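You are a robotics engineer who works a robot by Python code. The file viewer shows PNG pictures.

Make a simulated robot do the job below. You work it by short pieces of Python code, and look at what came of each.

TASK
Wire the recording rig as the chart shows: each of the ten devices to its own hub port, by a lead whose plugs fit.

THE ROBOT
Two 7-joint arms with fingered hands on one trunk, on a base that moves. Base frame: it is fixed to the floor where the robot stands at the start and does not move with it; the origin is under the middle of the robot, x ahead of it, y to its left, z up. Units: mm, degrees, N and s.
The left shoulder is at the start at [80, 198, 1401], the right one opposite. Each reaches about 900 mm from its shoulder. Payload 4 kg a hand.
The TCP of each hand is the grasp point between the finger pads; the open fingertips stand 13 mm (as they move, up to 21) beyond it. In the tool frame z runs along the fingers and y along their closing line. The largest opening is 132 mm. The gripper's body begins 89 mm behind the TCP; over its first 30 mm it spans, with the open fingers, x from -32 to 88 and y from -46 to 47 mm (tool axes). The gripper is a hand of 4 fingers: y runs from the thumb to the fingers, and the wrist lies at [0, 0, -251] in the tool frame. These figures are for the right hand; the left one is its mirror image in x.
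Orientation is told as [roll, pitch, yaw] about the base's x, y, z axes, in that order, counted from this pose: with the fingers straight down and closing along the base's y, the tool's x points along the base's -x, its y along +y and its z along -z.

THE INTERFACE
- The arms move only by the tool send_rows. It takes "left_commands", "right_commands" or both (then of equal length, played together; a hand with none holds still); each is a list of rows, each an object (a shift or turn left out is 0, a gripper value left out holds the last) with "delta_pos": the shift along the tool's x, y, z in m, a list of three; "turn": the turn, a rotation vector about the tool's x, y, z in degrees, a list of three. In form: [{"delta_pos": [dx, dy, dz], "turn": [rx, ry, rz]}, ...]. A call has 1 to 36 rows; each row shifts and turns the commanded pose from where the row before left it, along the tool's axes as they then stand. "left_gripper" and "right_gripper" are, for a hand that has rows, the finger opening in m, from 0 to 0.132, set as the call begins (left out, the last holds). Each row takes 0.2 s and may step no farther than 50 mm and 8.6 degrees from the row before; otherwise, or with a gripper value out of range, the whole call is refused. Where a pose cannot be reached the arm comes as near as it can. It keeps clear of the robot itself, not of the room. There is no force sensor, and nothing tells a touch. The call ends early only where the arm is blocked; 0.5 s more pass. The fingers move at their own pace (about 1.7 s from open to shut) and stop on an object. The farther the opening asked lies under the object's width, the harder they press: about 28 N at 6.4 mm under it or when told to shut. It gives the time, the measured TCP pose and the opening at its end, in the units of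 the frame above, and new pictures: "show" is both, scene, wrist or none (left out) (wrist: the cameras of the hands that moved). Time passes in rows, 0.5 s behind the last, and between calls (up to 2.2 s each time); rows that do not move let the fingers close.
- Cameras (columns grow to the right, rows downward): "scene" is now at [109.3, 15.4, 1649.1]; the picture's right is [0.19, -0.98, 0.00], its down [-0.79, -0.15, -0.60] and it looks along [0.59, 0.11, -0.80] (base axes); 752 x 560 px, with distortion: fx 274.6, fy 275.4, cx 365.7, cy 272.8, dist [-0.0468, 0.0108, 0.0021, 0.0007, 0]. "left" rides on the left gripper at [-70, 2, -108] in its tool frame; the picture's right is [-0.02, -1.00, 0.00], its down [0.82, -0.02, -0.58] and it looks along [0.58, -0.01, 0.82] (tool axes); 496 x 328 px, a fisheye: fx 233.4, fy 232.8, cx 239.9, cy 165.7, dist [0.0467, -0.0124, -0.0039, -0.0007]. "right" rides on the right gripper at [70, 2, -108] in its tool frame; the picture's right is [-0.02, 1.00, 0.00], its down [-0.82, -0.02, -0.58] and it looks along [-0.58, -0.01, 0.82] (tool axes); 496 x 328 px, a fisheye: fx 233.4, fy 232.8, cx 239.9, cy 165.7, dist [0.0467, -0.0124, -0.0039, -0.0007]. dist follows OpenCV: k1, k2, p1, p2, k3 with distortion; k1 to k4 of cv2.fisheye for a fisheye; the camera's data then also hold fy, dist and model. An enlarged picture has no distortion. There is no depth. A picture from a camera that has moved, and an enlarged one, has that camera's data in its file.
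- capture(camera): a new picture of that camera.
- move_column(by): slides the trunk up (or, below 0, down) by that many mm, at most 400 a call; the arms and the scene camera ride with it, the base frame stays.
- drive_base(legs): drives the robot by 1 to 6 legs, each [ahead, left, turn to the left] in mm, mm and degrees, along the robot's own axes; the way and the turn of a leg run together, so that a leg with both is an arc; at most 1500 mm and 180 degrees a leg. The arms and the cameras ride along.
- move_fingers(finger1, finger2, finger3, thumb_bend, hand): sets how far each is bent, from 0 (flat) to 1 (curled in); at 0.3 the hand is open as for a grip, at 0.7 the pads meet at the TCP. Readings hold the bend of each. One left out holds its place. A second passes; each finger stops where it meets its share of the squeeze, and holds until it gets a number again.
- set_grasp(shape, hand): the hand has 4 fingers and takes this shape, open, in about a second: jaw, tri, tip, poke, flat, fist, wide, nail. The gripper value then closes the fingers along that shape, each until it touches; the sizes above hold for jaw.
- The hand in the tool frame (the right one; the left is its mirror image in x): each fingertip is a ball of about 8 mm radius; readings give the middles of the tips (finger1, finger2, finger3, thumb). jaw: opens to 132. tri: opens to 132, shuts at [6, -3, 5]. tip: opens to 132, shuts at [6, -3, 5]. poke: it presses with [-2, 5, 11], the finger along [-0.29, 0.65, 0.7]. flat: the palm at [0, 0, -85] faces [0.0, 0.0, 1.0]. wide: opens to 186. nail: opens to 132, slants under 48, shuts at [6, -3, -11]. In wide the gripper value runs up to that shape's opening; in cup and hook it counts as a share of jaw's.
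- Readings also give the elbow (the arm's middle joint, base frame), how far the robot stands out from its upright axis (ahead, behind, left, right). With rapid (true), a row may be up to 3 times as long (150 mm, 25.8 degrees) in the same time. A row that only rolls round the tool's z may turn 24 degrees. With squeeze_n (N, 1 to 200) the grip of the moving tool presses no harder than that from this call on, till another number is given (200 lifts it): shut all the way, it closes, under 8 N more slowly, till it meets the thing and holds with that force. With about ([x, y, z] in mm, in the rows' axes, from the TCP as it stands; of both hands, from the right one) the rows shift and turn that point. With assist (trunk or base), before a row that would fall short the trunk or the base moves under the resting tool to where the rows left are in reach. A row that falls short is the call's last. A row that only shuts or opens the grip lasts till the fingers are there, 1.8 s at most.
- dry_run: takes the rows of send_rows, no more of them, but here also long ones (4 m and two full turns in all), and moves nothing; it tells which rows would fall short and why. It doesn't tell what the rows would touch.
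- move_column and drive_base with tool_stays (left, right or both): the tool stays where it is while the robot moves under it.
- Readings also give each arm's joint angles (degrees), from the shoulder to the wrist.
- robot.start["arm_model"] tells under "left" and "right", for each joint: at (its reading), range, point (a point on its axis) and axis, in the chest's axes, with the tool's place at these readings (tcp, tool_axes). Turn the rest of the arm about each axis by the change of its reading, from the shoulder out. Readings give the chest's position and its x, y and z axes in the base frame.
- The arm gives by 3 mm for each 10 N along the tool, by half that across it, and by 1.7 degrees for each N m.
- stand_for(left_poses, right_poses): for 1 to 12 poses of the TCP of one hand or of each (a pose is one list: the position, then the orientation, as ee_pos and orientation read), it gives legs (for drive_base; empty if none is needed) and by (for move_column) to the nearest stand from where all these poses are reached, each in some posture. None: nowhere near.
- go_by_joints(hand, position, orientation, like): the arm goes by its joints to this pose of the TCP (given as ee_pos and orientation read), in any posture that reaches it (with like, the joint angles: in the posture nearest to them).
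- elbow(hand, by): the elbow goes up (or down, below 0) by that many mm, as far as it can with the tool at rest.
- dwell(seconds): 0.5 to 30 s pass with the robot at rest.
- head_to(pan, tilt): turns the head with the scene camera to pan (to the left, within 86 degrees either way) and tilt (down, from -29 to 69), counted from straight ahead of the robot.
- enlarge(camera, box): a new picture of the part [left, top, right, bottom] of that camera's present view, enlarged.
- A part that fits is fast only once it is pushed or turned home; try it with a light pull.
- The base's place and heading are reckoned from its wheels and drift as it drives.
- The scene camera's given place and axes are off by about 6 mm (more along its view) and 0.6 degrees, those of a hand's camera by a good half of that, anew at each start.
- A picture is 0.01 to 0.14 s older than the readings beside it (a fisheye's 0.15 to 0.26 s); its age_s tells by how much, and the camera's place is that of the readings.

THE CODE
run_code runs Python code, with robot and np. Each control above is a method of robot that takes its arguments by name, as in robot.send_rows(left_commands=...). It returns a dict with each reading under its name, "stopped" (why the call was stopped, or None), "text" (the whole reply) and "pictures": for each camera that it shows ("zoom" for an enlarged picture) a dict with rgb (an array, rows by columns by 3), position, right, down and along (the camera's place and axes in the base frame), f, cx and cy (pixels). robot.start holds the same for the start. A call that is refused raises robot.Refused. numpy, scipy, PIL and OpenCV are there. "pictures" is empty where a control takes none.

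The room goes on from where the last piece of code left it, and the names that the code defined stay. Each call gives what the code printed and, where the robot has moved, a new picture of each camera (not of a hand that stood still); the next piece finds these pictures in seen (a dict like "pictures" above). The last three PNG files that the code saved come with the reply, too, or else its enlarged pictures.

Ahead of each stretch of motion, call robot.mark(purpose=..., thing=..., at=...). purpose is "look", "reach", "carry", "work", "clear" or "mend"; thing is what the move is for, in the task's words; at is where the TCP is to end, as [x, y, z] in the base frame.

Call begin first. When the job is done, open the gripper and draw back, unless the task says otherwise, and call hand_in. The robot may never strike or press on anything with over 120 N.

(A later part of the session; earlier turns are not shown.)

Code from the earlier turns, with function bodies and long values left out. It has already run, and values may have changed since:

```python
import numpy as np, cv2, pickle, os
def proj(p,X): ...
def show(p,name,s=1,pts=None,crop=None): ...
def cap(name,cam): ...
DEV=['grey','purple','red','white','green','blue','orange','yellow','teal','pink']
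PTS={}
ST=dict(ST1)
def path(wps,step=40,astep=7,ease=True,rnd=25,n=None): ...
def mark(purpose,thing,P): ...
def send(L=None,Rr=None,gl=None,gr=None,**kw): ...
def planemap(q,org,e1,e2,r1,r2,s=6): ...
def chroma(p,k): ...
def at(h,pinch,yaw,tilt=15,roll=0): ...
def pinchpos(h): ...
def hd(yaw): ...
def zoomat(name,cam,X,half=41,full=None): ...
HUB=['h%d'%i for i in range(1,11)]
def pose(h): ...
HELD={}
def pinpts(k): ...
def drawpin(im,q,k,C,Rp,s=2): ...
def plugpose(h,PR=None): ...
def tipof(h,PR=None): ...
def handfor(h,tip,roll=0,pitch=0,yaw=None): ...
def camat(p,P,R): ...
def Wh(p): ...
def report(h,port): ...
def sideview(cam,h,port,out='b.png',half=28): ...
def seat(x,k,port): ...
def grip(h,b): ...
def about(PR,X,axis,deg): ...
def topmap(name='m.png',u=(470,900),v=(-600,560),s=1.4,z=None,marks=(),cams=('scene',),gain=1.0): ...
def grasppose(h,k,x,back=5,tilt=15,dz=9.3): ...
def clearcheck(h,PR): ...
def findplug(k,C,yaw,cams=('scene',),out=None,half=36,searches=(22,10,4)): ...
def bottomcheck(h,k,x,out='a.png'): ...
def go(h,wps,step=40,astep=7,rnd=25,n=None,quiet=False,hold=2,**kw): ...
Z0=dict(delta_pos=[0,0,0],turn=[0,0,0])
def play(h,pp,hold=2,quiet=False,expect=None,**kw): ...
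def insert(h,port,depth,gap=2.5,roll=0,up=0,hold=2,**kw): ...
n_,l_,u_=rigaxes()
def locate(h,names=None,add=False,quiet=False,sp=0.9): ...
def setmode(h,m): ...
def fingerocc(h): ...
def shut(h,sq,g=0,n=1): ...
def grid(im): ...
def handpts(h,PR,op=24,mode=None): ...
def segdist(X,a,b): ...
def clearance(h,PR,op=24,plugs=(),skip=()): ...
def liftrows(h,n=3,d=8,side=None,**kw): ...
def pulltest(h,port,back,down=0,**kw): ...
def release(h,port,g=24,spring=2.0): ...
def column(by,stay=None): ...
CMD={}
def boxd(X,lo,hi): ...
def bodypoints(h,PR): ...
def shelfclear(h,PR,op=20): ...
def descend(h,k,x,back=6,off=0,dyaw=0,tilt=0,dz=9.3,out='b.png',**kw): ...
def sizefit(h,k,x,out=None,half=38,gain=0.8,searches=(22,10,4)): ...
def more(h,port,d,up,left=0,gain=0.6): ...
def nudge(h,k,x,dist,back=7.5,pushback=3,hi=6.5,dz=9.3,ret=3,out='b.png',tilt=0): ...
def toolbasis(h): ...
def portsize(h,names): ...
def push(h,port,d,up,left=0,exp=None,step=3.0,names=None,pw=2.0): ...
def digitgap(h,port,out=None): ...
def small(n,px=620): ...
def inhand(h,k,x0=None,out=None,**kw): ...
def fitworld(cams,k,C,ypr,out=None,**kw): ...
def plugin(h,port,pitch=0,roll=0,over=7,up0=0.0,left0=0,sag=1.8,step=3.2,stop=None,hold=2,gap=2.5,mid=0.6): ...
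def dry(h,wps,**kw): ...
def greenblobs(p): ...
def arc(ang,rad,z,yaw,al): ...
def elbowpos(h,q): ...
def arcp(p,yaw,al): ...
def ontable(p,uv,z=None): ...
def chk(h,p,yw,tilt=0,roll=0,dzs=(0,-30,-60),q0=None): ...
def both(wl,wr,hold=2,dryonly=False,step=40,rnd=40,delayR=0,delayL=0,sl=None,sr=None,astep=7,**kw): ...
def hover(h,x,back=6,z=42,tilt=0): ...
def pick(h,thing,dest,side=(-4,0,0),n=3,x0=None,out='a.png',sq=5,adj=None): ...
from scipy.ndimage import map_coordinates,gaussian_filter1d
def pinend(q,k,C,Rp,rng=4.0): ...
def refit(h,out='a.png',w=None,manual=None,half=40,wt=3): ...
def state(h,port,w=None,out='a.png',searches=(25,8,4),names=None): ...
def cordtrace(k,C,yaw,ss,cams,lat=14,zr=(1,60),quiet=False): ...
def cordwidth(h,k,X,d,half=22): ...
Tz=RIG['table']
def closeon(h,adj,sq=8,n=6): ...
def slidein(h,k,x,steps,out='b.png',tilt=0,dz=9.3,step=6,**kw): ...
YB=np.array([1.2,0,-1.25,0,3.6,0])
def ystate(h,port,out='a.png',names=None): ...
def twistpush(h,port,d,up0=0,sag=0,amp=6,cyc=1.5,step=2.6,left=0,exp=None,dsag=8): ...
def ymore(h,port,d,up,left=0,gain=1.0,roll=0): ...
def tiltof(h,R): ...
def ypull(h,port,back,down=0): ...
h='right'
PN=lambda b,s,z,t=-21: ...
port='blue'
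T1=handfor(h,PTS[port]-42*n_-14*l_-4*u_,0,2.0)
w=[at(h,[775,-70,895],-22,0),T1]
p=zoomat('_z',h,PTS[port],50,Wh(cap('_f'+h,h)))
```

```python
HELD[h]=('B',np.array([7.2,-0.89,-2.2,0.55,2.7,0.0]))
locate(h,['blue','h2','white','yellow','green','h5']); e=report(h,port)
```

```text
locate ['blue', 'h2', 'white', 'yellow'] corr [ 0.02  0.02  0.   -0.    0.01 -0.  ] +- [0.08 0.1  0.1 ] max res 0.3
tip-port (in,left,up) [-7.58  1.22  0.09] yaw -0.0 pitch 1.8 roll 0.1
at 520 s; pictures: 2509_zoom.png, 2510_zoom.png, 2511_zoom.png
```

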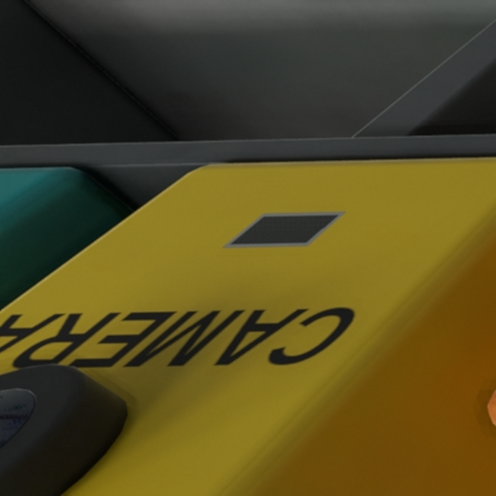

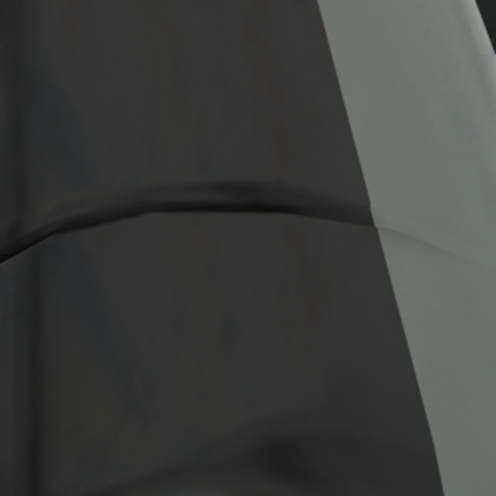

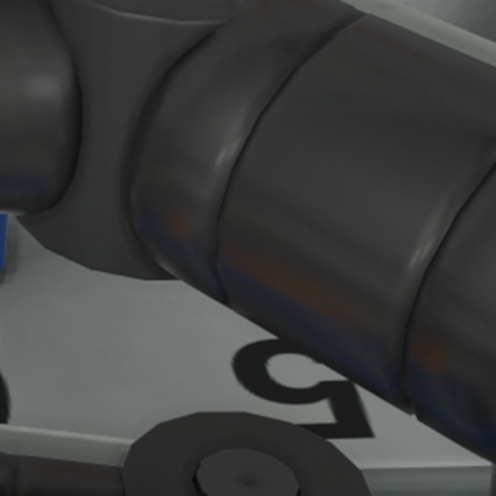

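```python
r=plugin(h,port,pitch=1.9,over=7.5,sag=2.1,up0=0.3,left0=-0.1)
def bstate(h,port,names=None,out='a.png'):
    k,x=HELD[h]; x=inhand(h,k,out=out,w=[.1,.1,1,.1,2,.5],searches=(25,8,4))
    locate(h,[n for n in (names or HUB+DEV) if n!=port]); e=report(h,port); print('pinch',pinchpos(h),'tips',ST[h+'_fingertips']); return e
e=bstate(h,port); print('cmd-actual',CMD[h][0]-pose(h)[0])
p=zoomat('_z',h,PTS[port],50,Wh(cap('_f'+h,h))); show(p,'b.png',s=1.3)
```

```text
right read-pred [ 1.62 -0.99 -0.89] [-0.93  0.43 -0.68] rot [-0.46  0.4   0.23]
t 522.2 stopped None
right pinch [865.53  51.82 941.17] tilt 1.3 q [-16.5, 38.7, 35.1, 21.0, 39.8, -118.2, -32.7] tips [[-17.4, 13.5, -11.7], [-17.4, -15.0, -11.1]] bend [0.76, 0.72, 0.72, 0.61]
chest [0.0002, 0.0016, 1.0]
in hand [ 5.98 -0.78 -1.9   0.19  2.8  -1.09] +- [0.3  0.15 0.39 1.75 0.53 2.4 ] n 50 res 0.29
locate ['h2', 'white', 'yellow'] corr [-0.15 -0.5  -0.8  -0.03 -0.04 -0.03] +- [0.08 0.31 0.1 ] max res 0.4
tip-port (in,left,up) [ 9.86 -0.49  0.81] yaw -0.1 pitch 1.7 roll -1.6
pinch [865.37  51.32 940.38] tips [[18.0, 4.8, -9.9], [-17.4, 13.5, -11.7], [-17.4, -15.0, -11.1], [18.2, -8.4, -9.8]]
cmd-actual [6.   0.55 2.64]
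at 522 s; pictures: scene, right, a.png, b.png
```

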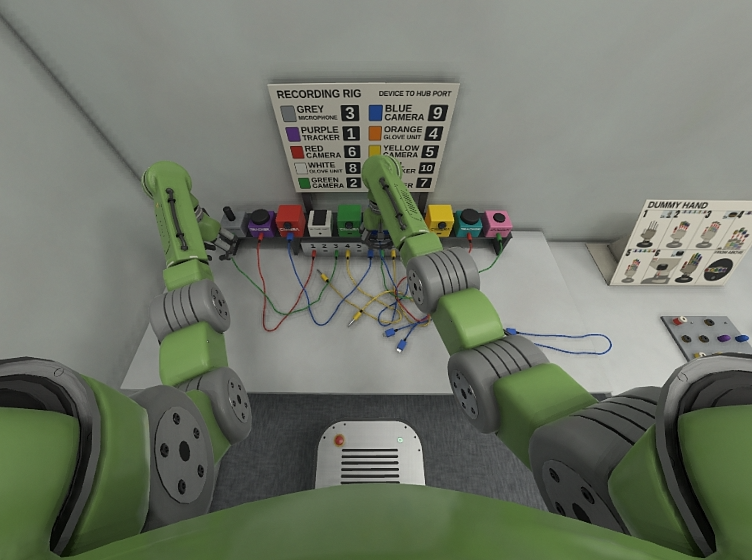

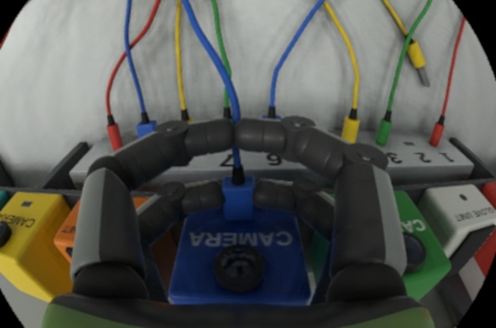

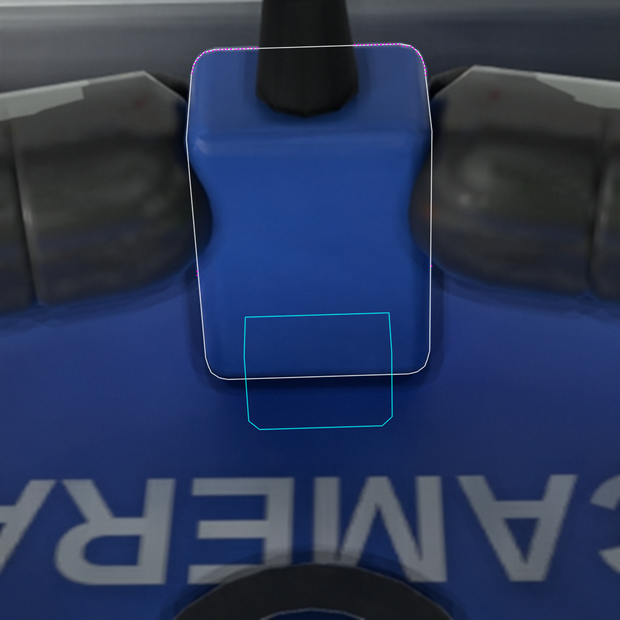

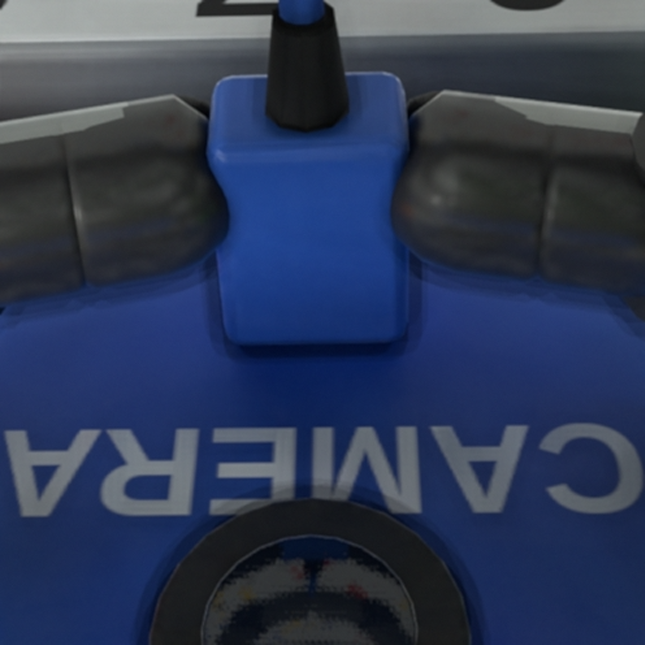

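```python
def facegap(h,port,out=None):
    P,R=pose(h); q=camat(zoomat('_dg',h,PTS[port]+10*u_,34,camat(cap('_f'+h,h),P,R)),P,R)
    im=planemap(q,PTS[port],-l_,u_,(-5,5),(-2,30),20); b=im[...,2].astype(float).mean(1); rr=im[...,0].astype(float).max(1)
    db=np.gradient(cv2.GaussianBlur(b.reshape(-1,1),(0,0),2).ravel()); i=60+int(np.argmin(db[60:260])); j=i+80+int(np.argmax(rr[i+80:]>(rr[i+80:i+120].mean()+rr[i+80:].max())/2))
    print('edge %.2f print %.2f gap %.2f'%(i/20-2,j/20-2,(j-i)/20)); return (j-i)/20
facegap(h,port)
P,R=pose(h); mark('work','plug in blue camera: light pull',P-2*n_); d=-9.0*n_-2.4*u_
r=play(h,[(P,R),(P+d/2,R),(P+d,R)],hold=2,expect=(P-0.3*n_,R),quiet=True)
e=bstate(h,port); facegap(h,port)
p=zoomat('_z',h,PTS[port],50,Wh(cap('_f'+h,h))); show(p,'b.png',s=1.3)
```

```text
edge 5.30 print 15.45 gap 10.15
  right read-pred [ 0.21 -0.24 -0.35] [-0.55  1.92  0.83] rot [ 0.1  -0.23 -0.16]
in hand [ 6.41 -0.73 -1.57 -0.01  2.83 -1.98] +- [0.33 0.14 0.43 1.63 0.5  2.22] n 45 res 0.27
locate ['h2', 'white', 'yellow'] corr [-0.37 -0.09  0.22  0.01 -0.05 -0.05] +- [0.08 0.31 0.1 ] max res 0.5
tip-port (in,left,up) [ 9.5  -0.44  1.69] yaw -0.6 pitch 2.0 roll -2.4
pinch [864.57  51.51 940.79] tips [[18.0, 4.8, -9.9], [-18.0, 13.7, -10.5], [-17.4, -15.0, -11.1], [18.2, -8.4, -9.8]]
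edge 5.35 print 15.45 gap 10.10
at 523 s; pictures: scene, a.png, b.png
```

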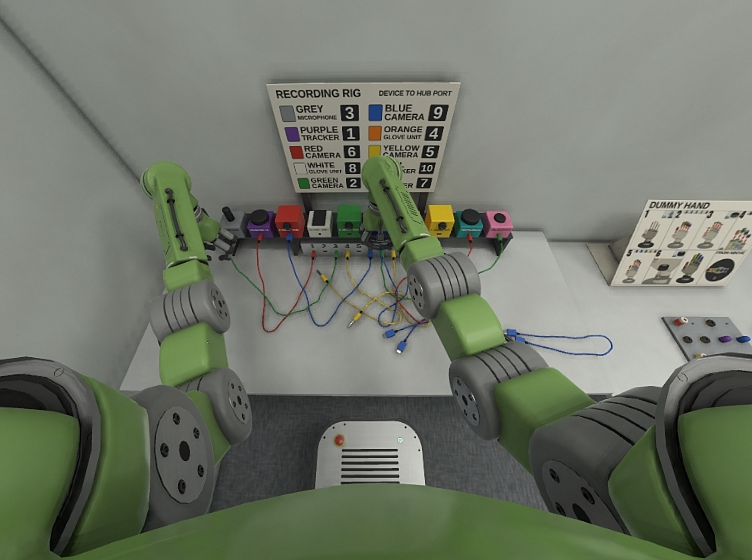

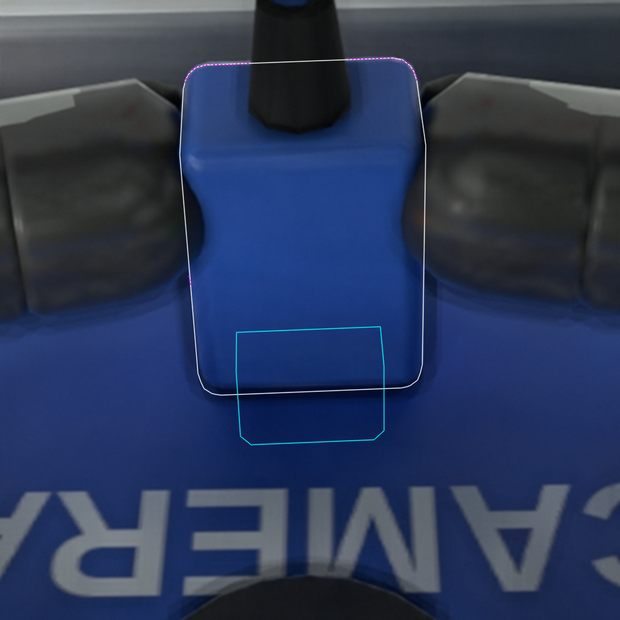

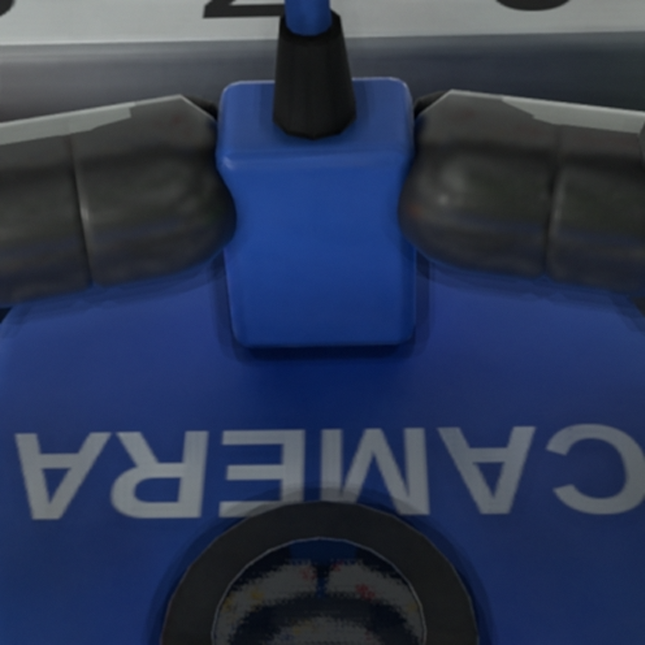

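```python
xY=findplug('Y',np.array([797,228,0.]),35,out='a.png'); print(xY)
chk(h,np.r_[xY[:2],Tz+9]-6*hd(xY[3]),xY[3])
chk(h,PTS['orange']-19*n_,0)
p0=pinchpos(h)
w=[at(h,p0+[-10,0,22],0,0),at(h,[815,110,965],10,0),hover(h,xY,back=20,z=52)]
pp=dry(h,w,step=35,rnd=30)
```

```text
plug [794.2  228.39 827.26  39.77   0.    -0.  ] n [43] res 0.54
[794.2  228.39 827.26  39.77   0.    -0.  ]
right [790. 225. 829.] 39.76681395753514 (0, [-34, 50, 8, 21, 28, -94, -67], np.float64(0.0)) (-30, [-34, 43, 18, 23, 32, -102, -64], np.float64(0.0)) (-60, [-34, 40, 25, 24, 35, -109, -61], np.float64(0.0))
right [864. -41. 938.] 0 (0, [-8, 27, 44, 28, 43, -123, -40], np.float64(0.0)) (-30, [-8, 27, 49, 26, 46, -128, -37], np.float64(0.0)) (-60, [-8, 28, 53, 23, 48, -132, -34], np.float64(0.0))
9 rows
every row is in reach
right fingertips at the last pose, as now bent (base frame): [[695.0, 335.0, 872.0], [711.0, 368.0, 873.0], [734.0, 350.0, 873.0], [705.0, 327.0, 872.0]]
at 523 s; pictures: scene, a.png
```

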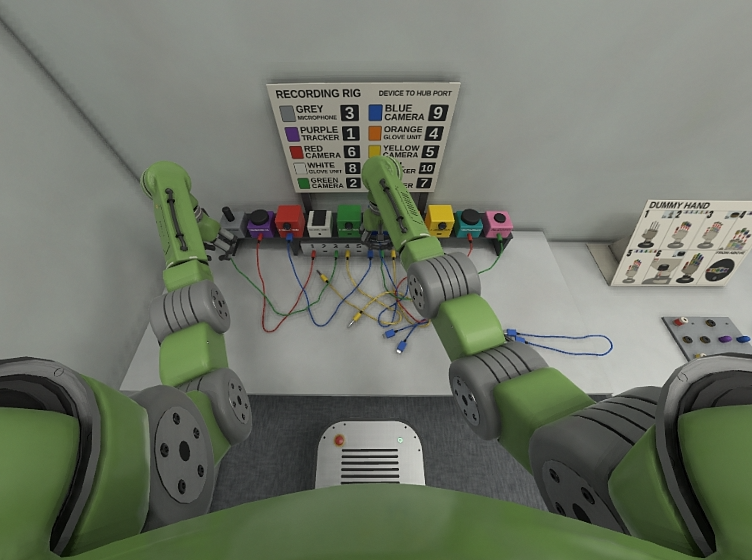

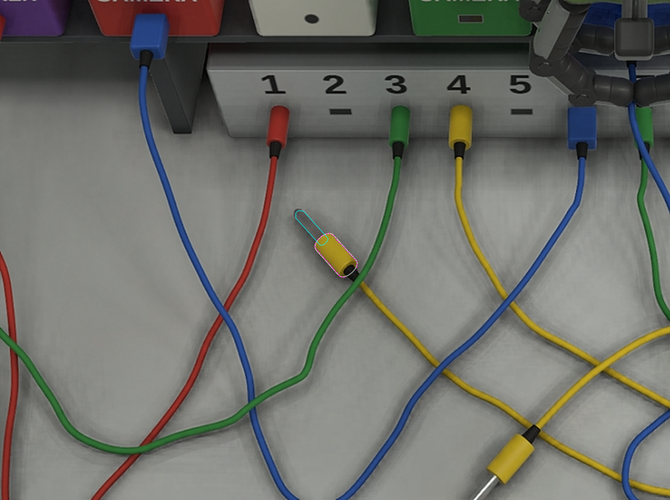

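```python
print([j['range'] for j in robot.start['arm_model']['right']['joints']] if 'joints' in robot.start['arm_model']['right'] else str(robot.start['arm_model']['right'])[:900])
p0=release(h,port,g=26,spring=1.5)
w=[at(h,p0+[-10,0,22],0,0),at(h,[815,110,965],10,0),hover(h,xY,back=24,z=52)]
mark('reach','yellow plug for the orange glove unit',hover(h,xY,back=6,z=9)[0])
r=go(h,w,step=35,rnd=30)
xY=findplug('Y',xY[:3],xY[3],cams=(h,),out='a.png',searches=(40,22,10,4))
topmap('b.png',u=(690,890),v=(120,340),s=4,cams=(h,))
```

```text
{'at': [-19.55, -40.65, 75.93, 76.83, 58.81, -146.41, -11.64], 'range': [[-107.0, 107.0], [-66.0, 124.0], [-26.0, 95.0], [2.0, 147.0], [-164.0, 164.0], [-164.0, 164.0], [-172.0, 172.0]], 'point': [[77.1, -198.4, 100.2], [77.3, -198.4, 0.2], [-25.6, -234.9, -127.5], [93.8, -192.5, -243.5], [191.8, -157.7, -239.9], [372.8, -93.5, -161.4], [373.1, -93.5, -231.4]], 'axis': [[0.0019, 0.0006, -1.0], [0.3346, -0.9424, 0.0001], [0.3346, -0.9424, 0.0001], [0.3346, -0.9424, 0.0001], [0.8723, 0.3097, 0.3784], [0.8505, -0.174, -0.4964], [0.0045, 0.0, -1.0]], 'slides': [False, False, False, False, False, False, False], 'tcp': [373.9, -93.5, -412.7], 'tool_axes': [[-1.0, -0.0007, -0.0045], [-0.0007, 1.0, 0.0], [0.0045, 0.0, -1.0]]}
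t 524.3 w 26.4 [[17.8, 20.5, -11.6], [-18.1, 20.6, -11.0], [-18.8, -20.5, -10.5], [17.2, -21.0, -10.6]]
  right read-pred [-0.77  0.04 -0.91] [-1.21 -0.33  0.59] rot [0.27 0.05 0.07]
t 526.6 stopped None
right pinch [775.01 212.9  872.23] tilt 0.3 q [-33.7, 31.5, 31.4, 27.7, 35.8, -109.9, -60.8] tips [[-18.1, 20.6, -11.0], [-18.8, -20.5, -10.5]] bend [0.67, 0.67, 0.67, 0.52]
plug [795.14 230.15 827.26  39.63   0.    -0.  ] n [193] res 0.25
at 527 s; pictures: scene, right, a.png, b.png
```

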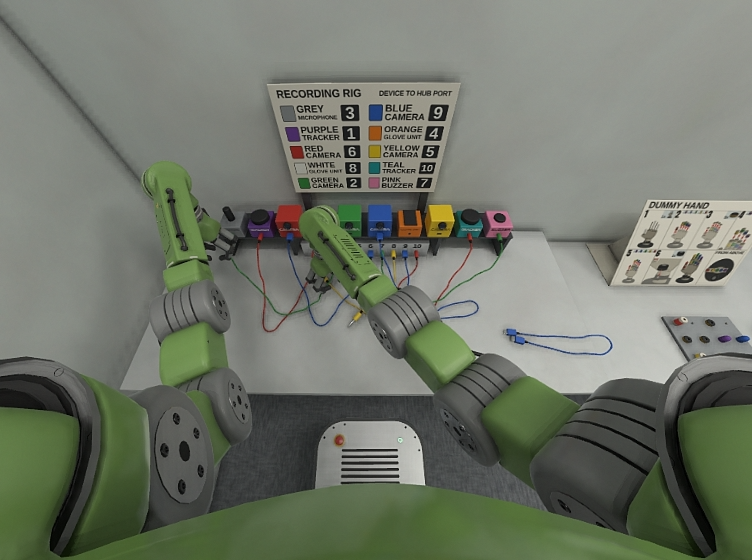

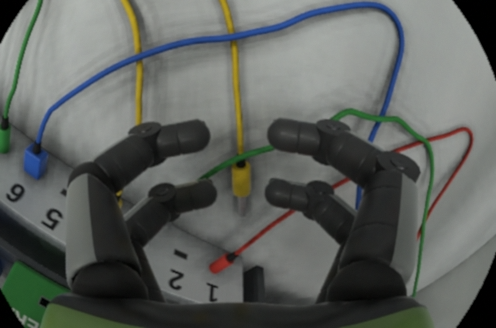

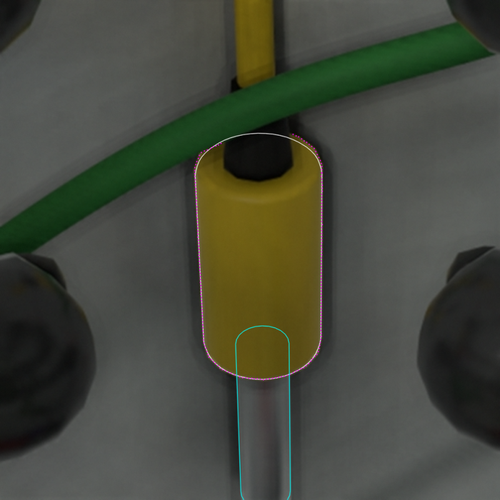

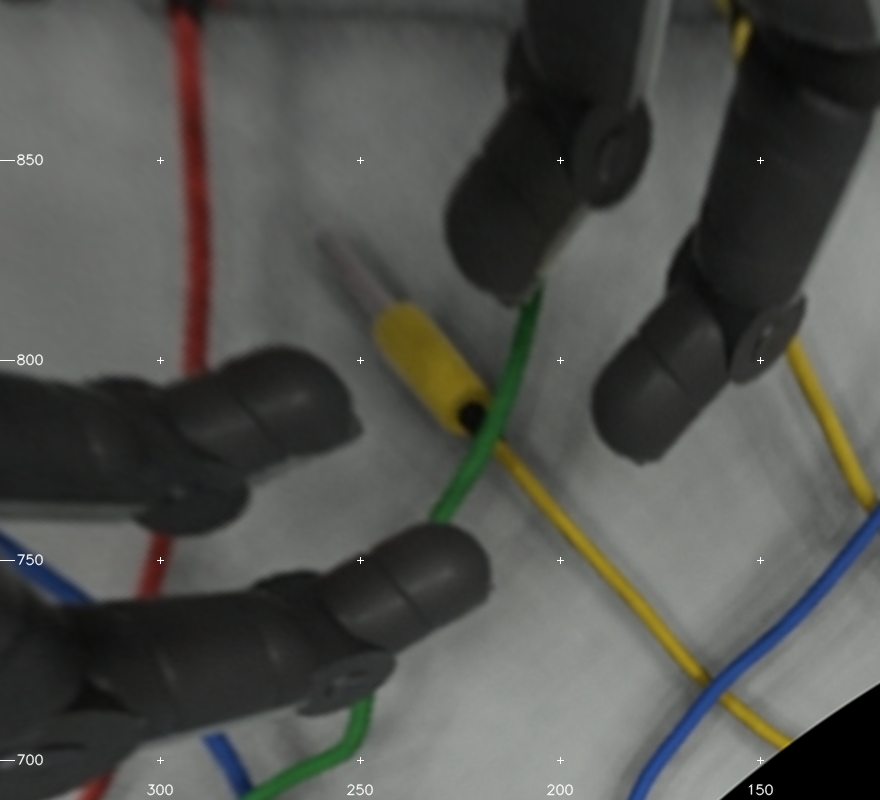

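```python
xY=sizefit(h,'Y',xY,searches=(10,4))
locate('left'); locate('right')
xY=findplug('Y',xY[:3],xY[3],cams=(h,),searches=(10,4))
q=Wh(zoomat('_l','left',np.array([780,215,835.]),40,Wh(cap('_fleft','left')))); show(q,'a.png',s=1.5)
q2=Wh(zoomat('_r','right',np.array([780,215,835.]),60,Wh(cap('_fright','right')))); show(q2,'b.png',s=1.5)
def trace2(k,C,yaw,ss,qs,lat=14,zr=(1,40)):
    C=np.r_[C[:2],Tz]; f=hd(yaw); l=hd(yaw+90); cs=[]
    for q in qs:
        ch=np.clip(chroma(q,k).astype(np.float32),0,None); cs.append((q,cv2.GaussianBlur(ch/np.percentile(ch,99.7),(0,0),3)))
    L,Zz=np.meshgrid(np.arange(-lat,lat,.25),np.arange(*zr,.25)); out=[]
    for s in ss:
        X=(C+s*f)+L.reshape(-1,1)*l+Zz.reshape(-1,1)*np.array([0,0,1.]); sc=np.ones(len(X))
        for q,ch in cs:
            uv=proj(q,X); sc*=map_coordinates(ch,[uv[:,1],uv[:,0]],order=1)
        m=sc>0.7*sc.max(); p=(X[m]*sc[m,None]).sum(0)/sc[m].sum(); out.append(p)
        d=p-xY[:3]; print(s,p,'h %.1f sc %.2f'%(p[2]-Tz,sc.max()),'back %.1f left %.1f'%(-d@hd(xY[3]),d@hd(xY[3]+90)))
    return np.array(out)
o=trace2('G',np.array([772,214.]),-24,[-18,-10,0,10,20,30],[q,q2])
```

```text
plug [794.48 229.7  828.22  39.68   0.    -0.  ] n [185] res 0.26
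height corr -0.77
plug [794.59 229.74 827.26  39.72   0.     0.  ] n [183] res 0.21
locate ['white'] corr [-0.59 -0.56  0.38 -0.02 -0.   -0.03] +- [0.58 0.79 0.51] max res 0.1
locate ['h2'] corr [ 0.24 -0.84 -0.1  -0.    0.   -0.01] +- [0.74 0.36 0.5 ] max res 0.1
plug [794.79 228.89 827.26  39.66   0.    -0.  ] n [194] res 0.20
-18 [754.41 218.75 842.9 ] h 22.6 sc 0.66 back 37.6 left 18.0
-10 [761.09 214.08 843.26] h 22.9 sc 0.70 back 35.4 left 10.1
0 [769.99 209.48 844.52] h 24.2 sc 0.66 back 31.5 left 0.9
10 [778.84 204.77 844.3 ] h 24.0 sc 0.64 back 27.7 left -8.4
20 [790.99 207.47 832.96] h 12.6 sc 0.55 back 16.6 left -14.1
30 [797.96 198.54 844.58] h 24.3 sc 0.44 back 16.9 left -25.4
at 527 s; pictures: a.png, b.png
```

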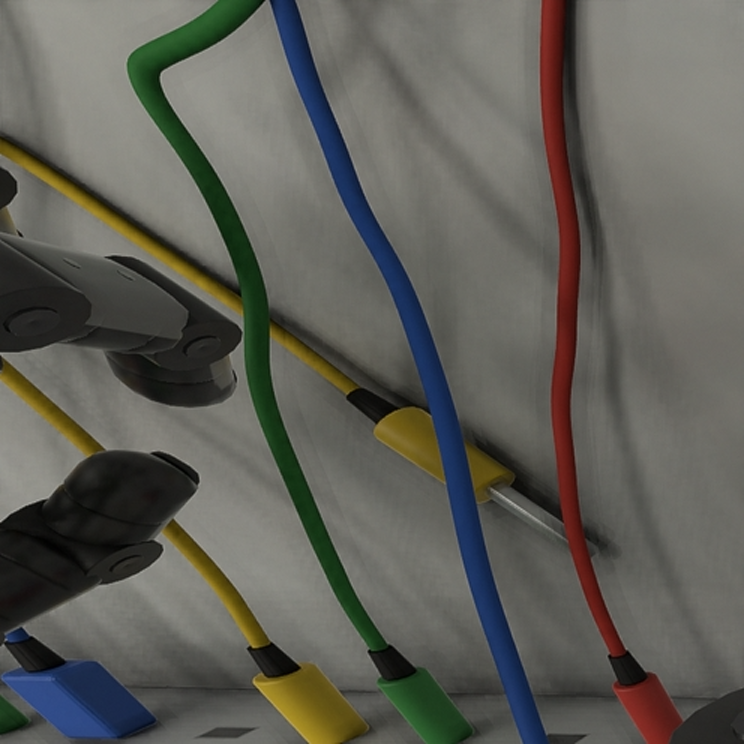

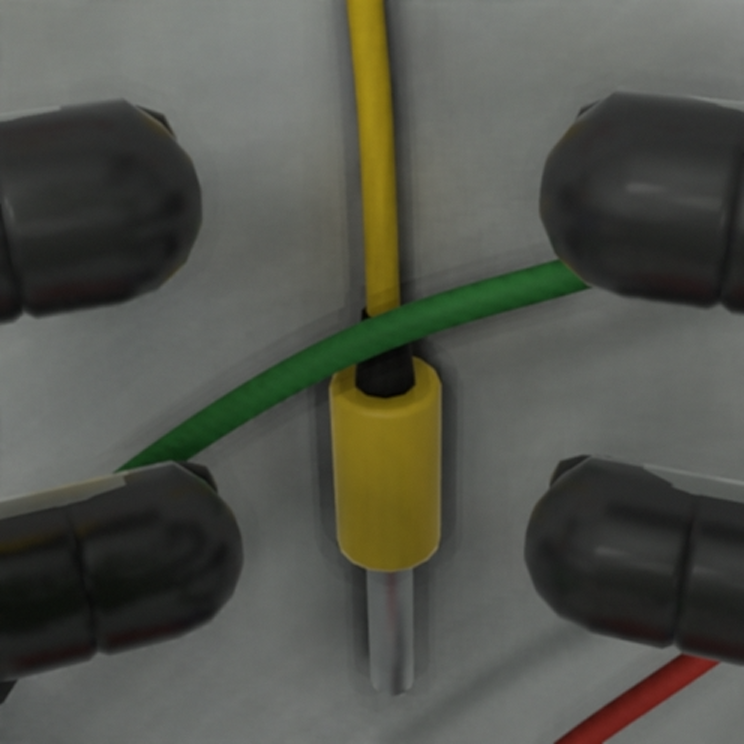

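```python
f=hd(xY[3]); lf=hd(xY[3]+90); G=xY[:3].copy(); G[2]=Tz
PY=lambda b,s,z,t=0: at(h,G-b*f+s*lf+[0,0,z],xY[3],t)
pp=path([pose(h),PY(60,0,38),PY(56,0,17),PY(44,0,11.5),PY(26,0,10.6)],step=14,rnd=8)
r=play(h,pp,hold=2,gr=22)
xY2=findplug('Y',xY[:3],xY[3],cams=(h,),out='a.png',searches=(40,22,10,4))
d=pinchpos(h)-np.r_[xY2[:2],Tz]; print('back,left,z',-d@hd(xY2[3]),d@hd(xY2[3]+90),d[2])
p=cap('r',h); show(p,'b.png',s=2)
```

```text
right read-pred [-0.2   0.65  2.59] [-0.27  2.1   2.03] rot [-0.15  0.09  0.28]
t 528.7 stopped None
right pinch [774.63 213.03 831.93] tilt 0.2 q [-34.0, 36.2, 22.8, 24.8, 31.1, -101.0, -64.7] tips [[-17.8, 18.5, -10.3], [-17.9, -19.4, -10.7]] bend [0.69, 0.68, 0.69, 0.53]
plug [793.6  227.81 827.26  40.29   0.    -0.  ] n [194] res 0.55
back,left,z 24.030487356251854 0.9840960477518579 11.616618557640777
at 529 s; pictures: scene, right, a.png, b.png
```

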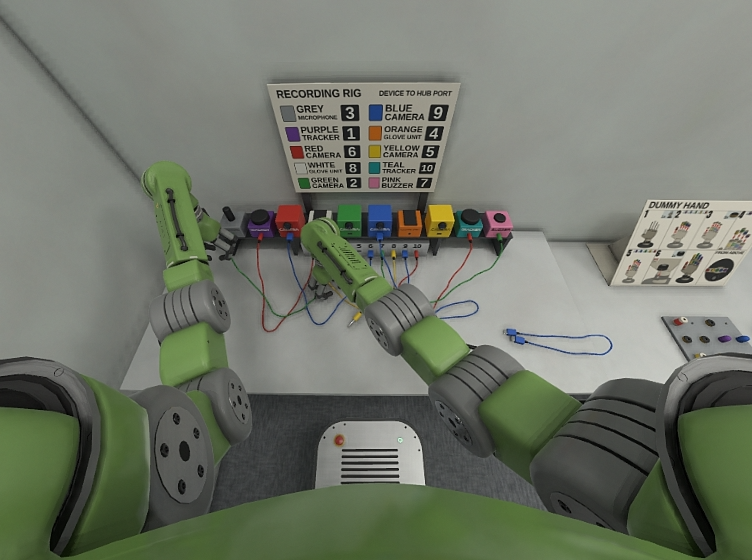

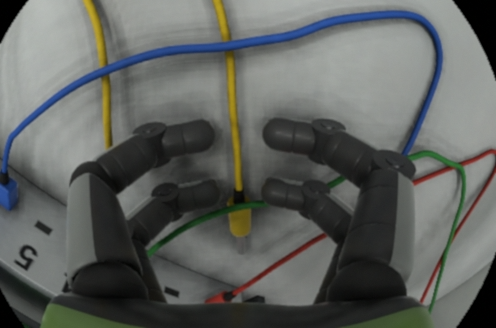

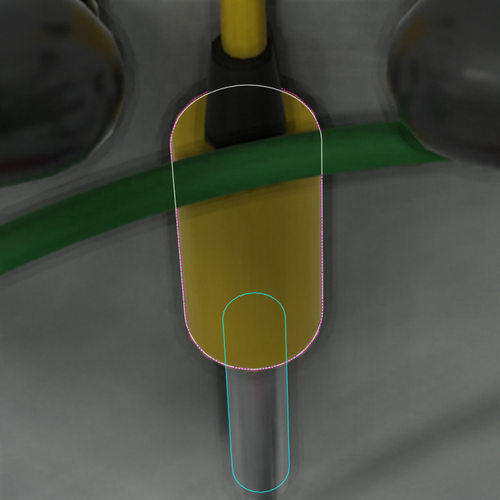

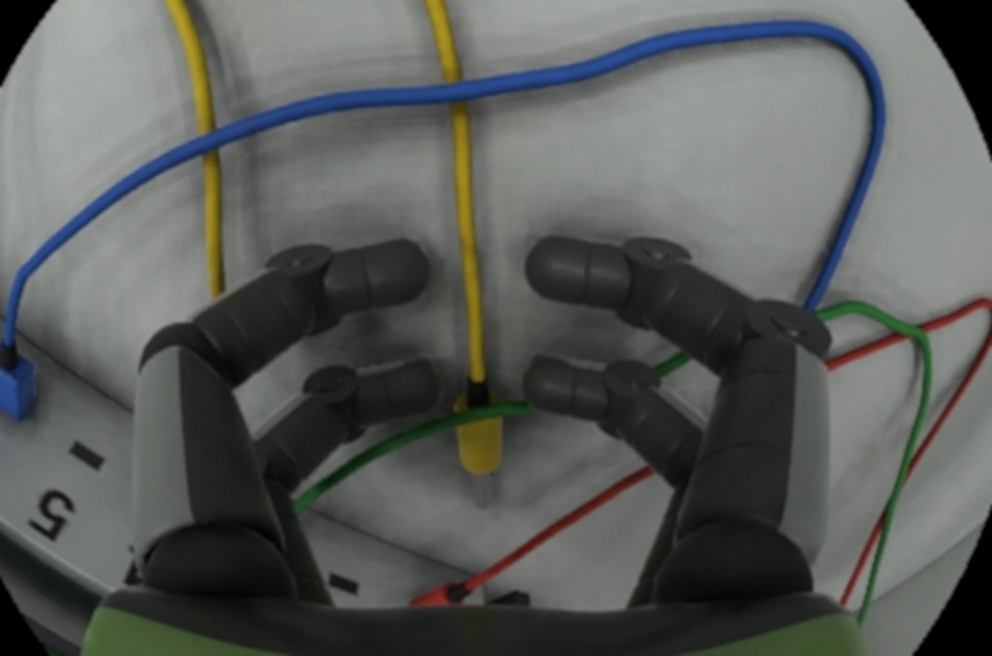

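```python
q=Wh(zoomat('_l','left',np.array([780,220,835.]),36,Wh(cap('_fleft','left')))); show(q,'a.png',s=1.7)
q2=Wh(zoomat('_r','right',np.array([780,225,835.]),75,Wh(cap('_fright','right')))); show(q2,'b.png',s=1.7)
o=trace2('G',np.array([783,219.]),-40,[-10,-5,0,5,10,20,30],[q,q2])
```

```text
-10 [775.65 225.8  831.84] h 11.5 sc 0.72 back 16.7 left 9.8
-5 [778.87 221.86 832.88] h 12.6 sc 0.76 back 16.7 left 4.8
0 [782.84 218.81 832.99] h 12.7 sc 0.70 back 15.6 left -0.1
5 [789.75 219.27 833.04] h 12.7 sc 0.62 back 10.0 left -4.2
10 [793.79 216.3  829.67] h 9.4 sc 0.59 back 8.8 left -9.0
20 [798.15 205.95 838.24] h 17.9 sc 0.63 back 12.1 left -19.8
30 [806.9  200.82 840.98] h 20.7 sc 0.72 back 8.6 left -29.3
at 529 s; pictures: a.png, b.png
```

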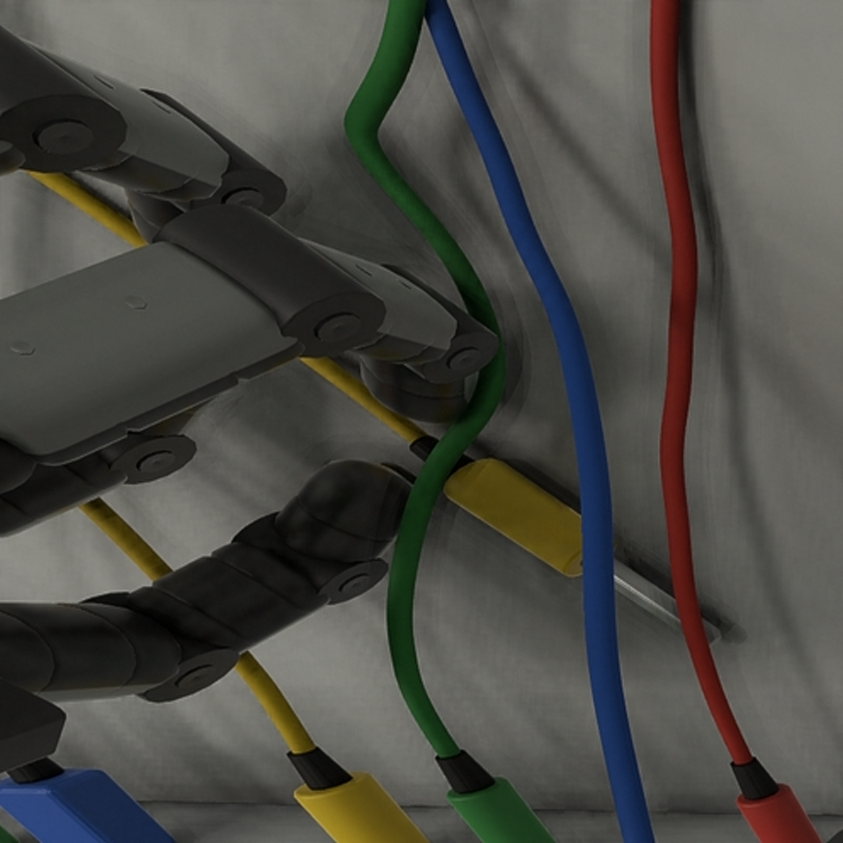

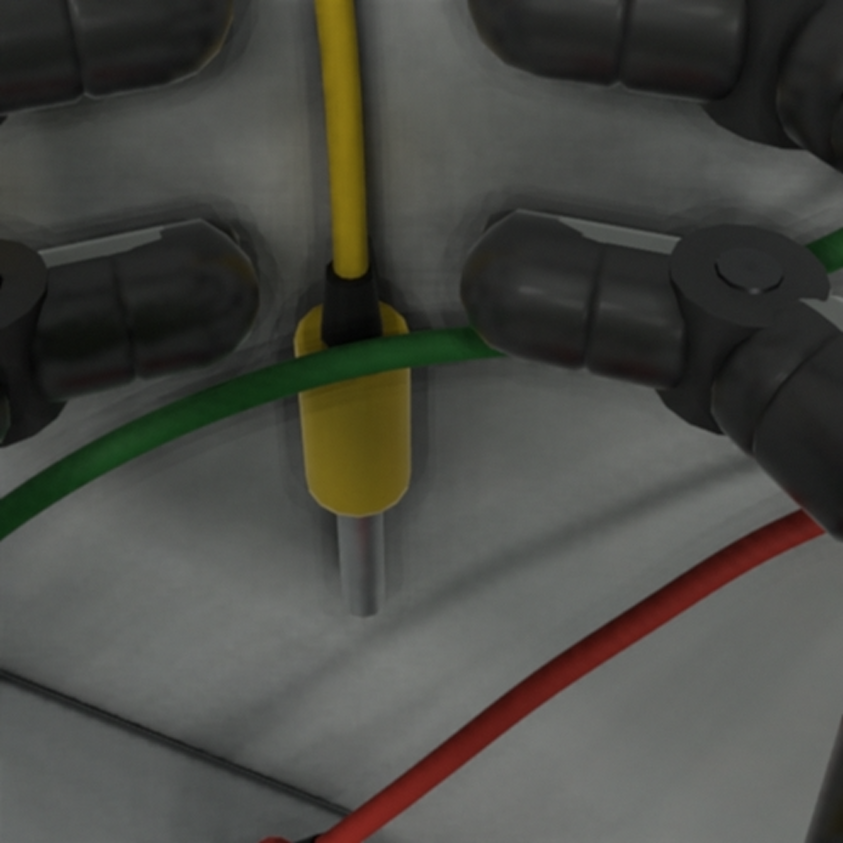

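```python
xY=xY2; f=hd(xY[3]); lf=hd(xY[3]+90); G=xY[:3].copy(); G[2]=Tz
pp=path([pose(h),PY(25,0.5,18),PY(18,0,18.5),PY(7,0,17)],step=6,rnd=3,ease=False)
r=play(h,pp,hold=2)
xY2=findplug('Y',xY[:3],xY[3],cams=(h,),searches=(40,22,10,4))
d=pinchpos(h)-np.r_[xY2[:2],Tz]; print('back,left,z',-d@hd(xY2[3]),d@hd(xY2[3]+90),d[2])
q=Wh(zoomat('_l','left',np.array([790,225,835.]),36,Wh(cap('_fleft','left')))); show(q,'a.png',s=1.5)
q2=Wh(zoomat('_r','right',np.array([792,230,835.]),75,Wh(cap('_fright','right')))); show(q2,'b.png',s=1.5)
```

```text
right read-pred [1.99 0.89 0.59] [ 1.91  1.73 -0.94] rot [ 0.21 -0.34 -0.44]
t 530.2 stopped None
right pinch [789.17 223.74 837.35] tilt 0.4 q [-34.0, 44.5, 15.6, 21.1, 29.3, -96.6, -66.7] tips [[-17.8, 19.2, -11.3], [-17.9, -19.4, -10.7]] bend [0.69, 0.69, 0.69, 0.53]
plug [794.59 228.94 827.26  39.84   0.     0.  ] n [214] res 0.28
back,left,z 7.495634303624785 -0.5188867855517032 17.04321591137932
at 530 s; pictures: scene, right, a.png, b.png
```

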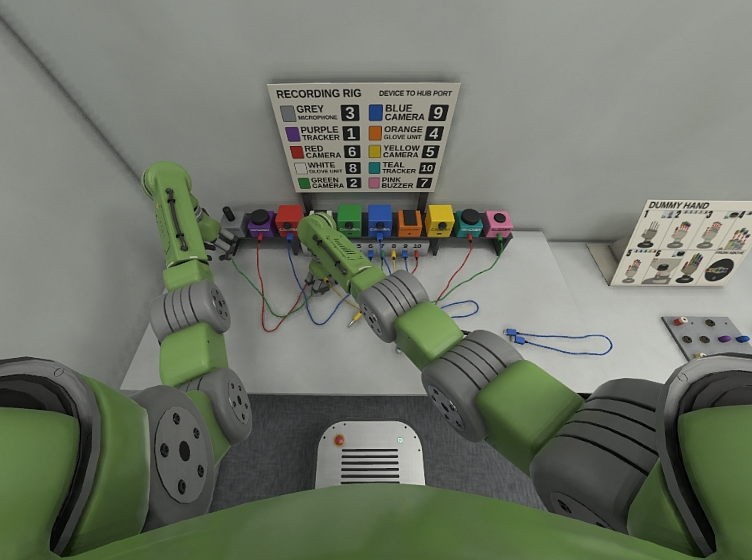

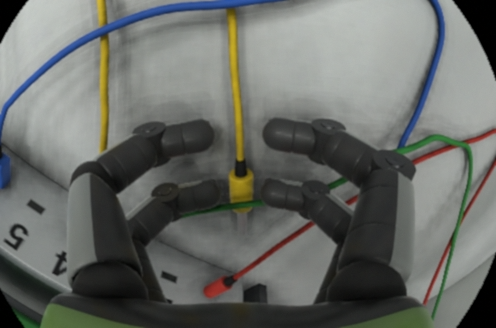

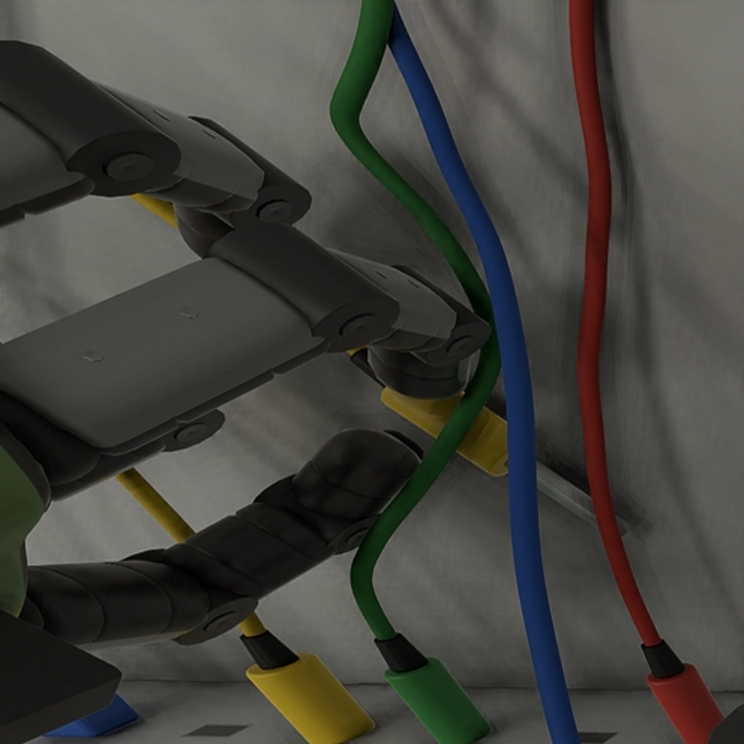

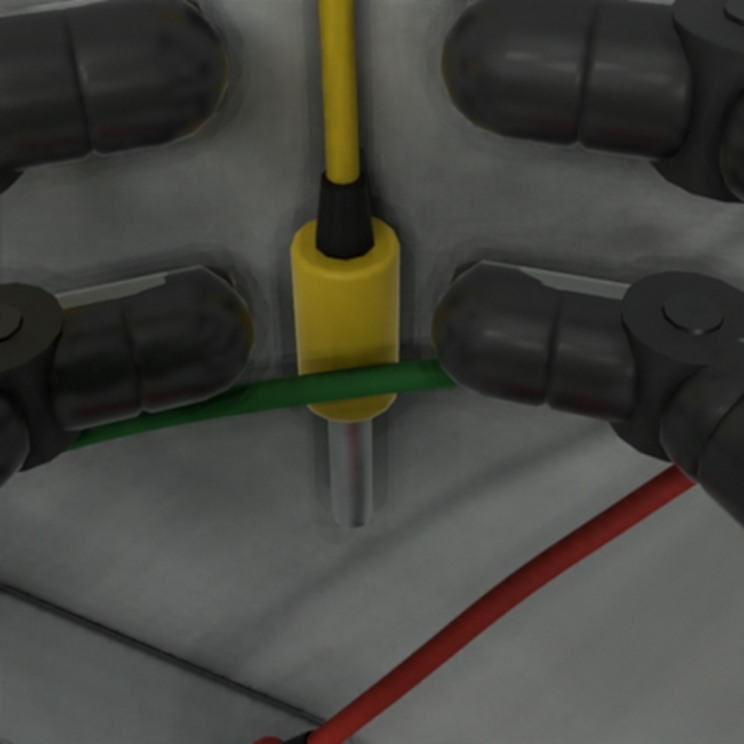

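```python
xY=xY2; f=hd(xY[3]); lf=hd(xY[3]+90); G=xY[:3].copy(); G[2]=Tz
pp=path([pose(h),PY(7.6,0,9.1)],step=5,ease=False)
r=play(h,pp,hold=2)
x=bottomcheck(h,'Y',xY,out='a.png')
q=Wh(zoomat('_l','left',np.array([790,225,835.]),36,Wh(cap('_fleft','left')))); show(q,'b.png',s=1.3)
print(YB)
```

```text
right read-pred [1.6  0.09 1.19] [ 0.72  0.54 -0.13] rot [-0.26  0.14  0.02]
t 531.8 stopped None
right pinch [789.31 224.27 829.56] tilt 0.3 q [-34.2, 47.5, 11.9, 19.5, 28.3, -94.5, -67.4] tips [[-17.1, 19.1, -10.0], [-17.9, -19.4, -10.7]] bend [0.69, 0.69, 0.69, 0.53]
expected [ 7.06  0.2  -2.27]
in hand [ 6.82 -0.58 -2.09 -0.08  3.18  0.  ] +- [0.11 0.01 0.12 0.08 0.32 0.1 ] n 197 res 0.15
[ 1.2   0.   -1.25  0.    3.6   0.  ]
at 532 s; pictures: scene, right, a.png, b.png
```

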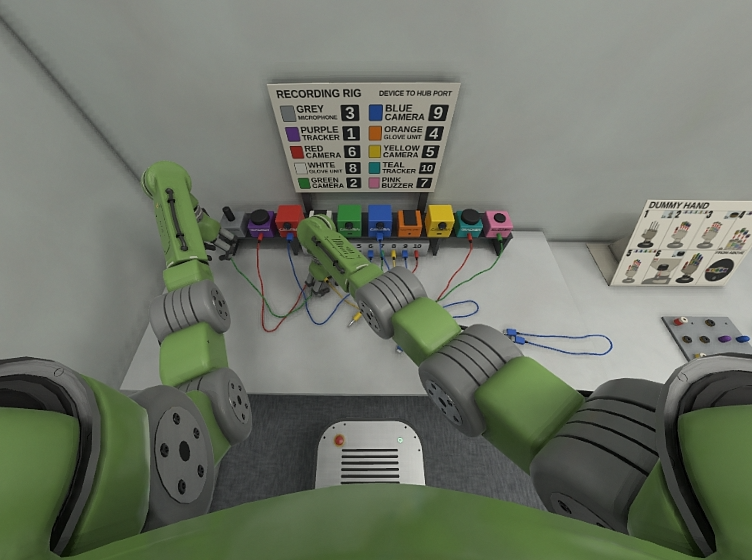

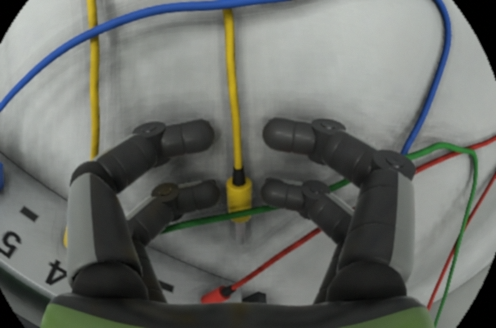

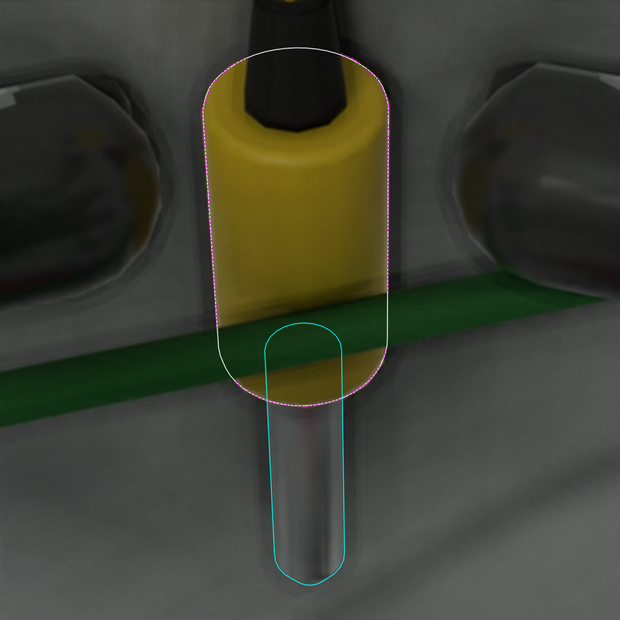

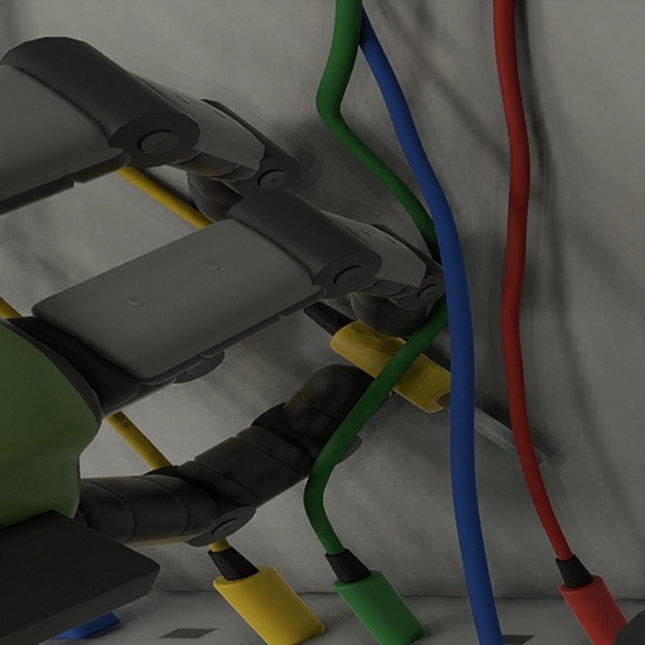

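```python
r=shut(h,5)
for i in range(4):
    t=np.array(r[h+'_fingertips'])
    if t[0,1]-t[3,1]<17: break
    r=send(Rr=[Z0]*2); print('wait',r[h+'_fingertips'])
mark('carry','yellow plug for the orange glove unit',at(h,PTS['orange']-19*n_,0,0)[0])
P,R=pose(h)
r=play(h,[(P,R),(P-2*f+[0,0,4],R),(P-12*f+[0,0,7],R),(P-26*f+[0,0,8],R)],hold=0,quiet=True)
r=shut(h,24)
x=inhand(h,'Y',np.array([6.8,0,-1.5,0,3.2,0]),out='a.png',w=[.1,.1,1,.1,.3,10],searches=(30,10,4))
p=cap('r',h); show(p,'b.png',s=2)
```

```text
t 533.4 w 2.1 [[17.5, 5.3, -10.1], [-17.5, 12.2, -11.2], [-18.5, -13.2, -11.2], [18.4, -9.3, -10.7]]
  right read-pred [-0.36  0.29  1.55] [-1.34  1.01  0.22] rot [-0.03 -0.01  0.06]
t 535.3 w 0.3 [[17.5, 5.3, -10.1], [-17.8, 11.4, -11.4], [-17.9, -11.8, -12.5], [19.2, -7.8, -9.3]]
in hand [ 7.96 -0.46 -3.07  1.35  7.    0.  ] +- [0.34 0.02 0.37 0.15 0.92 0.1 ] n 105 res 0.30
at 536 s; pictures: scene, right, a.png, b.png
```

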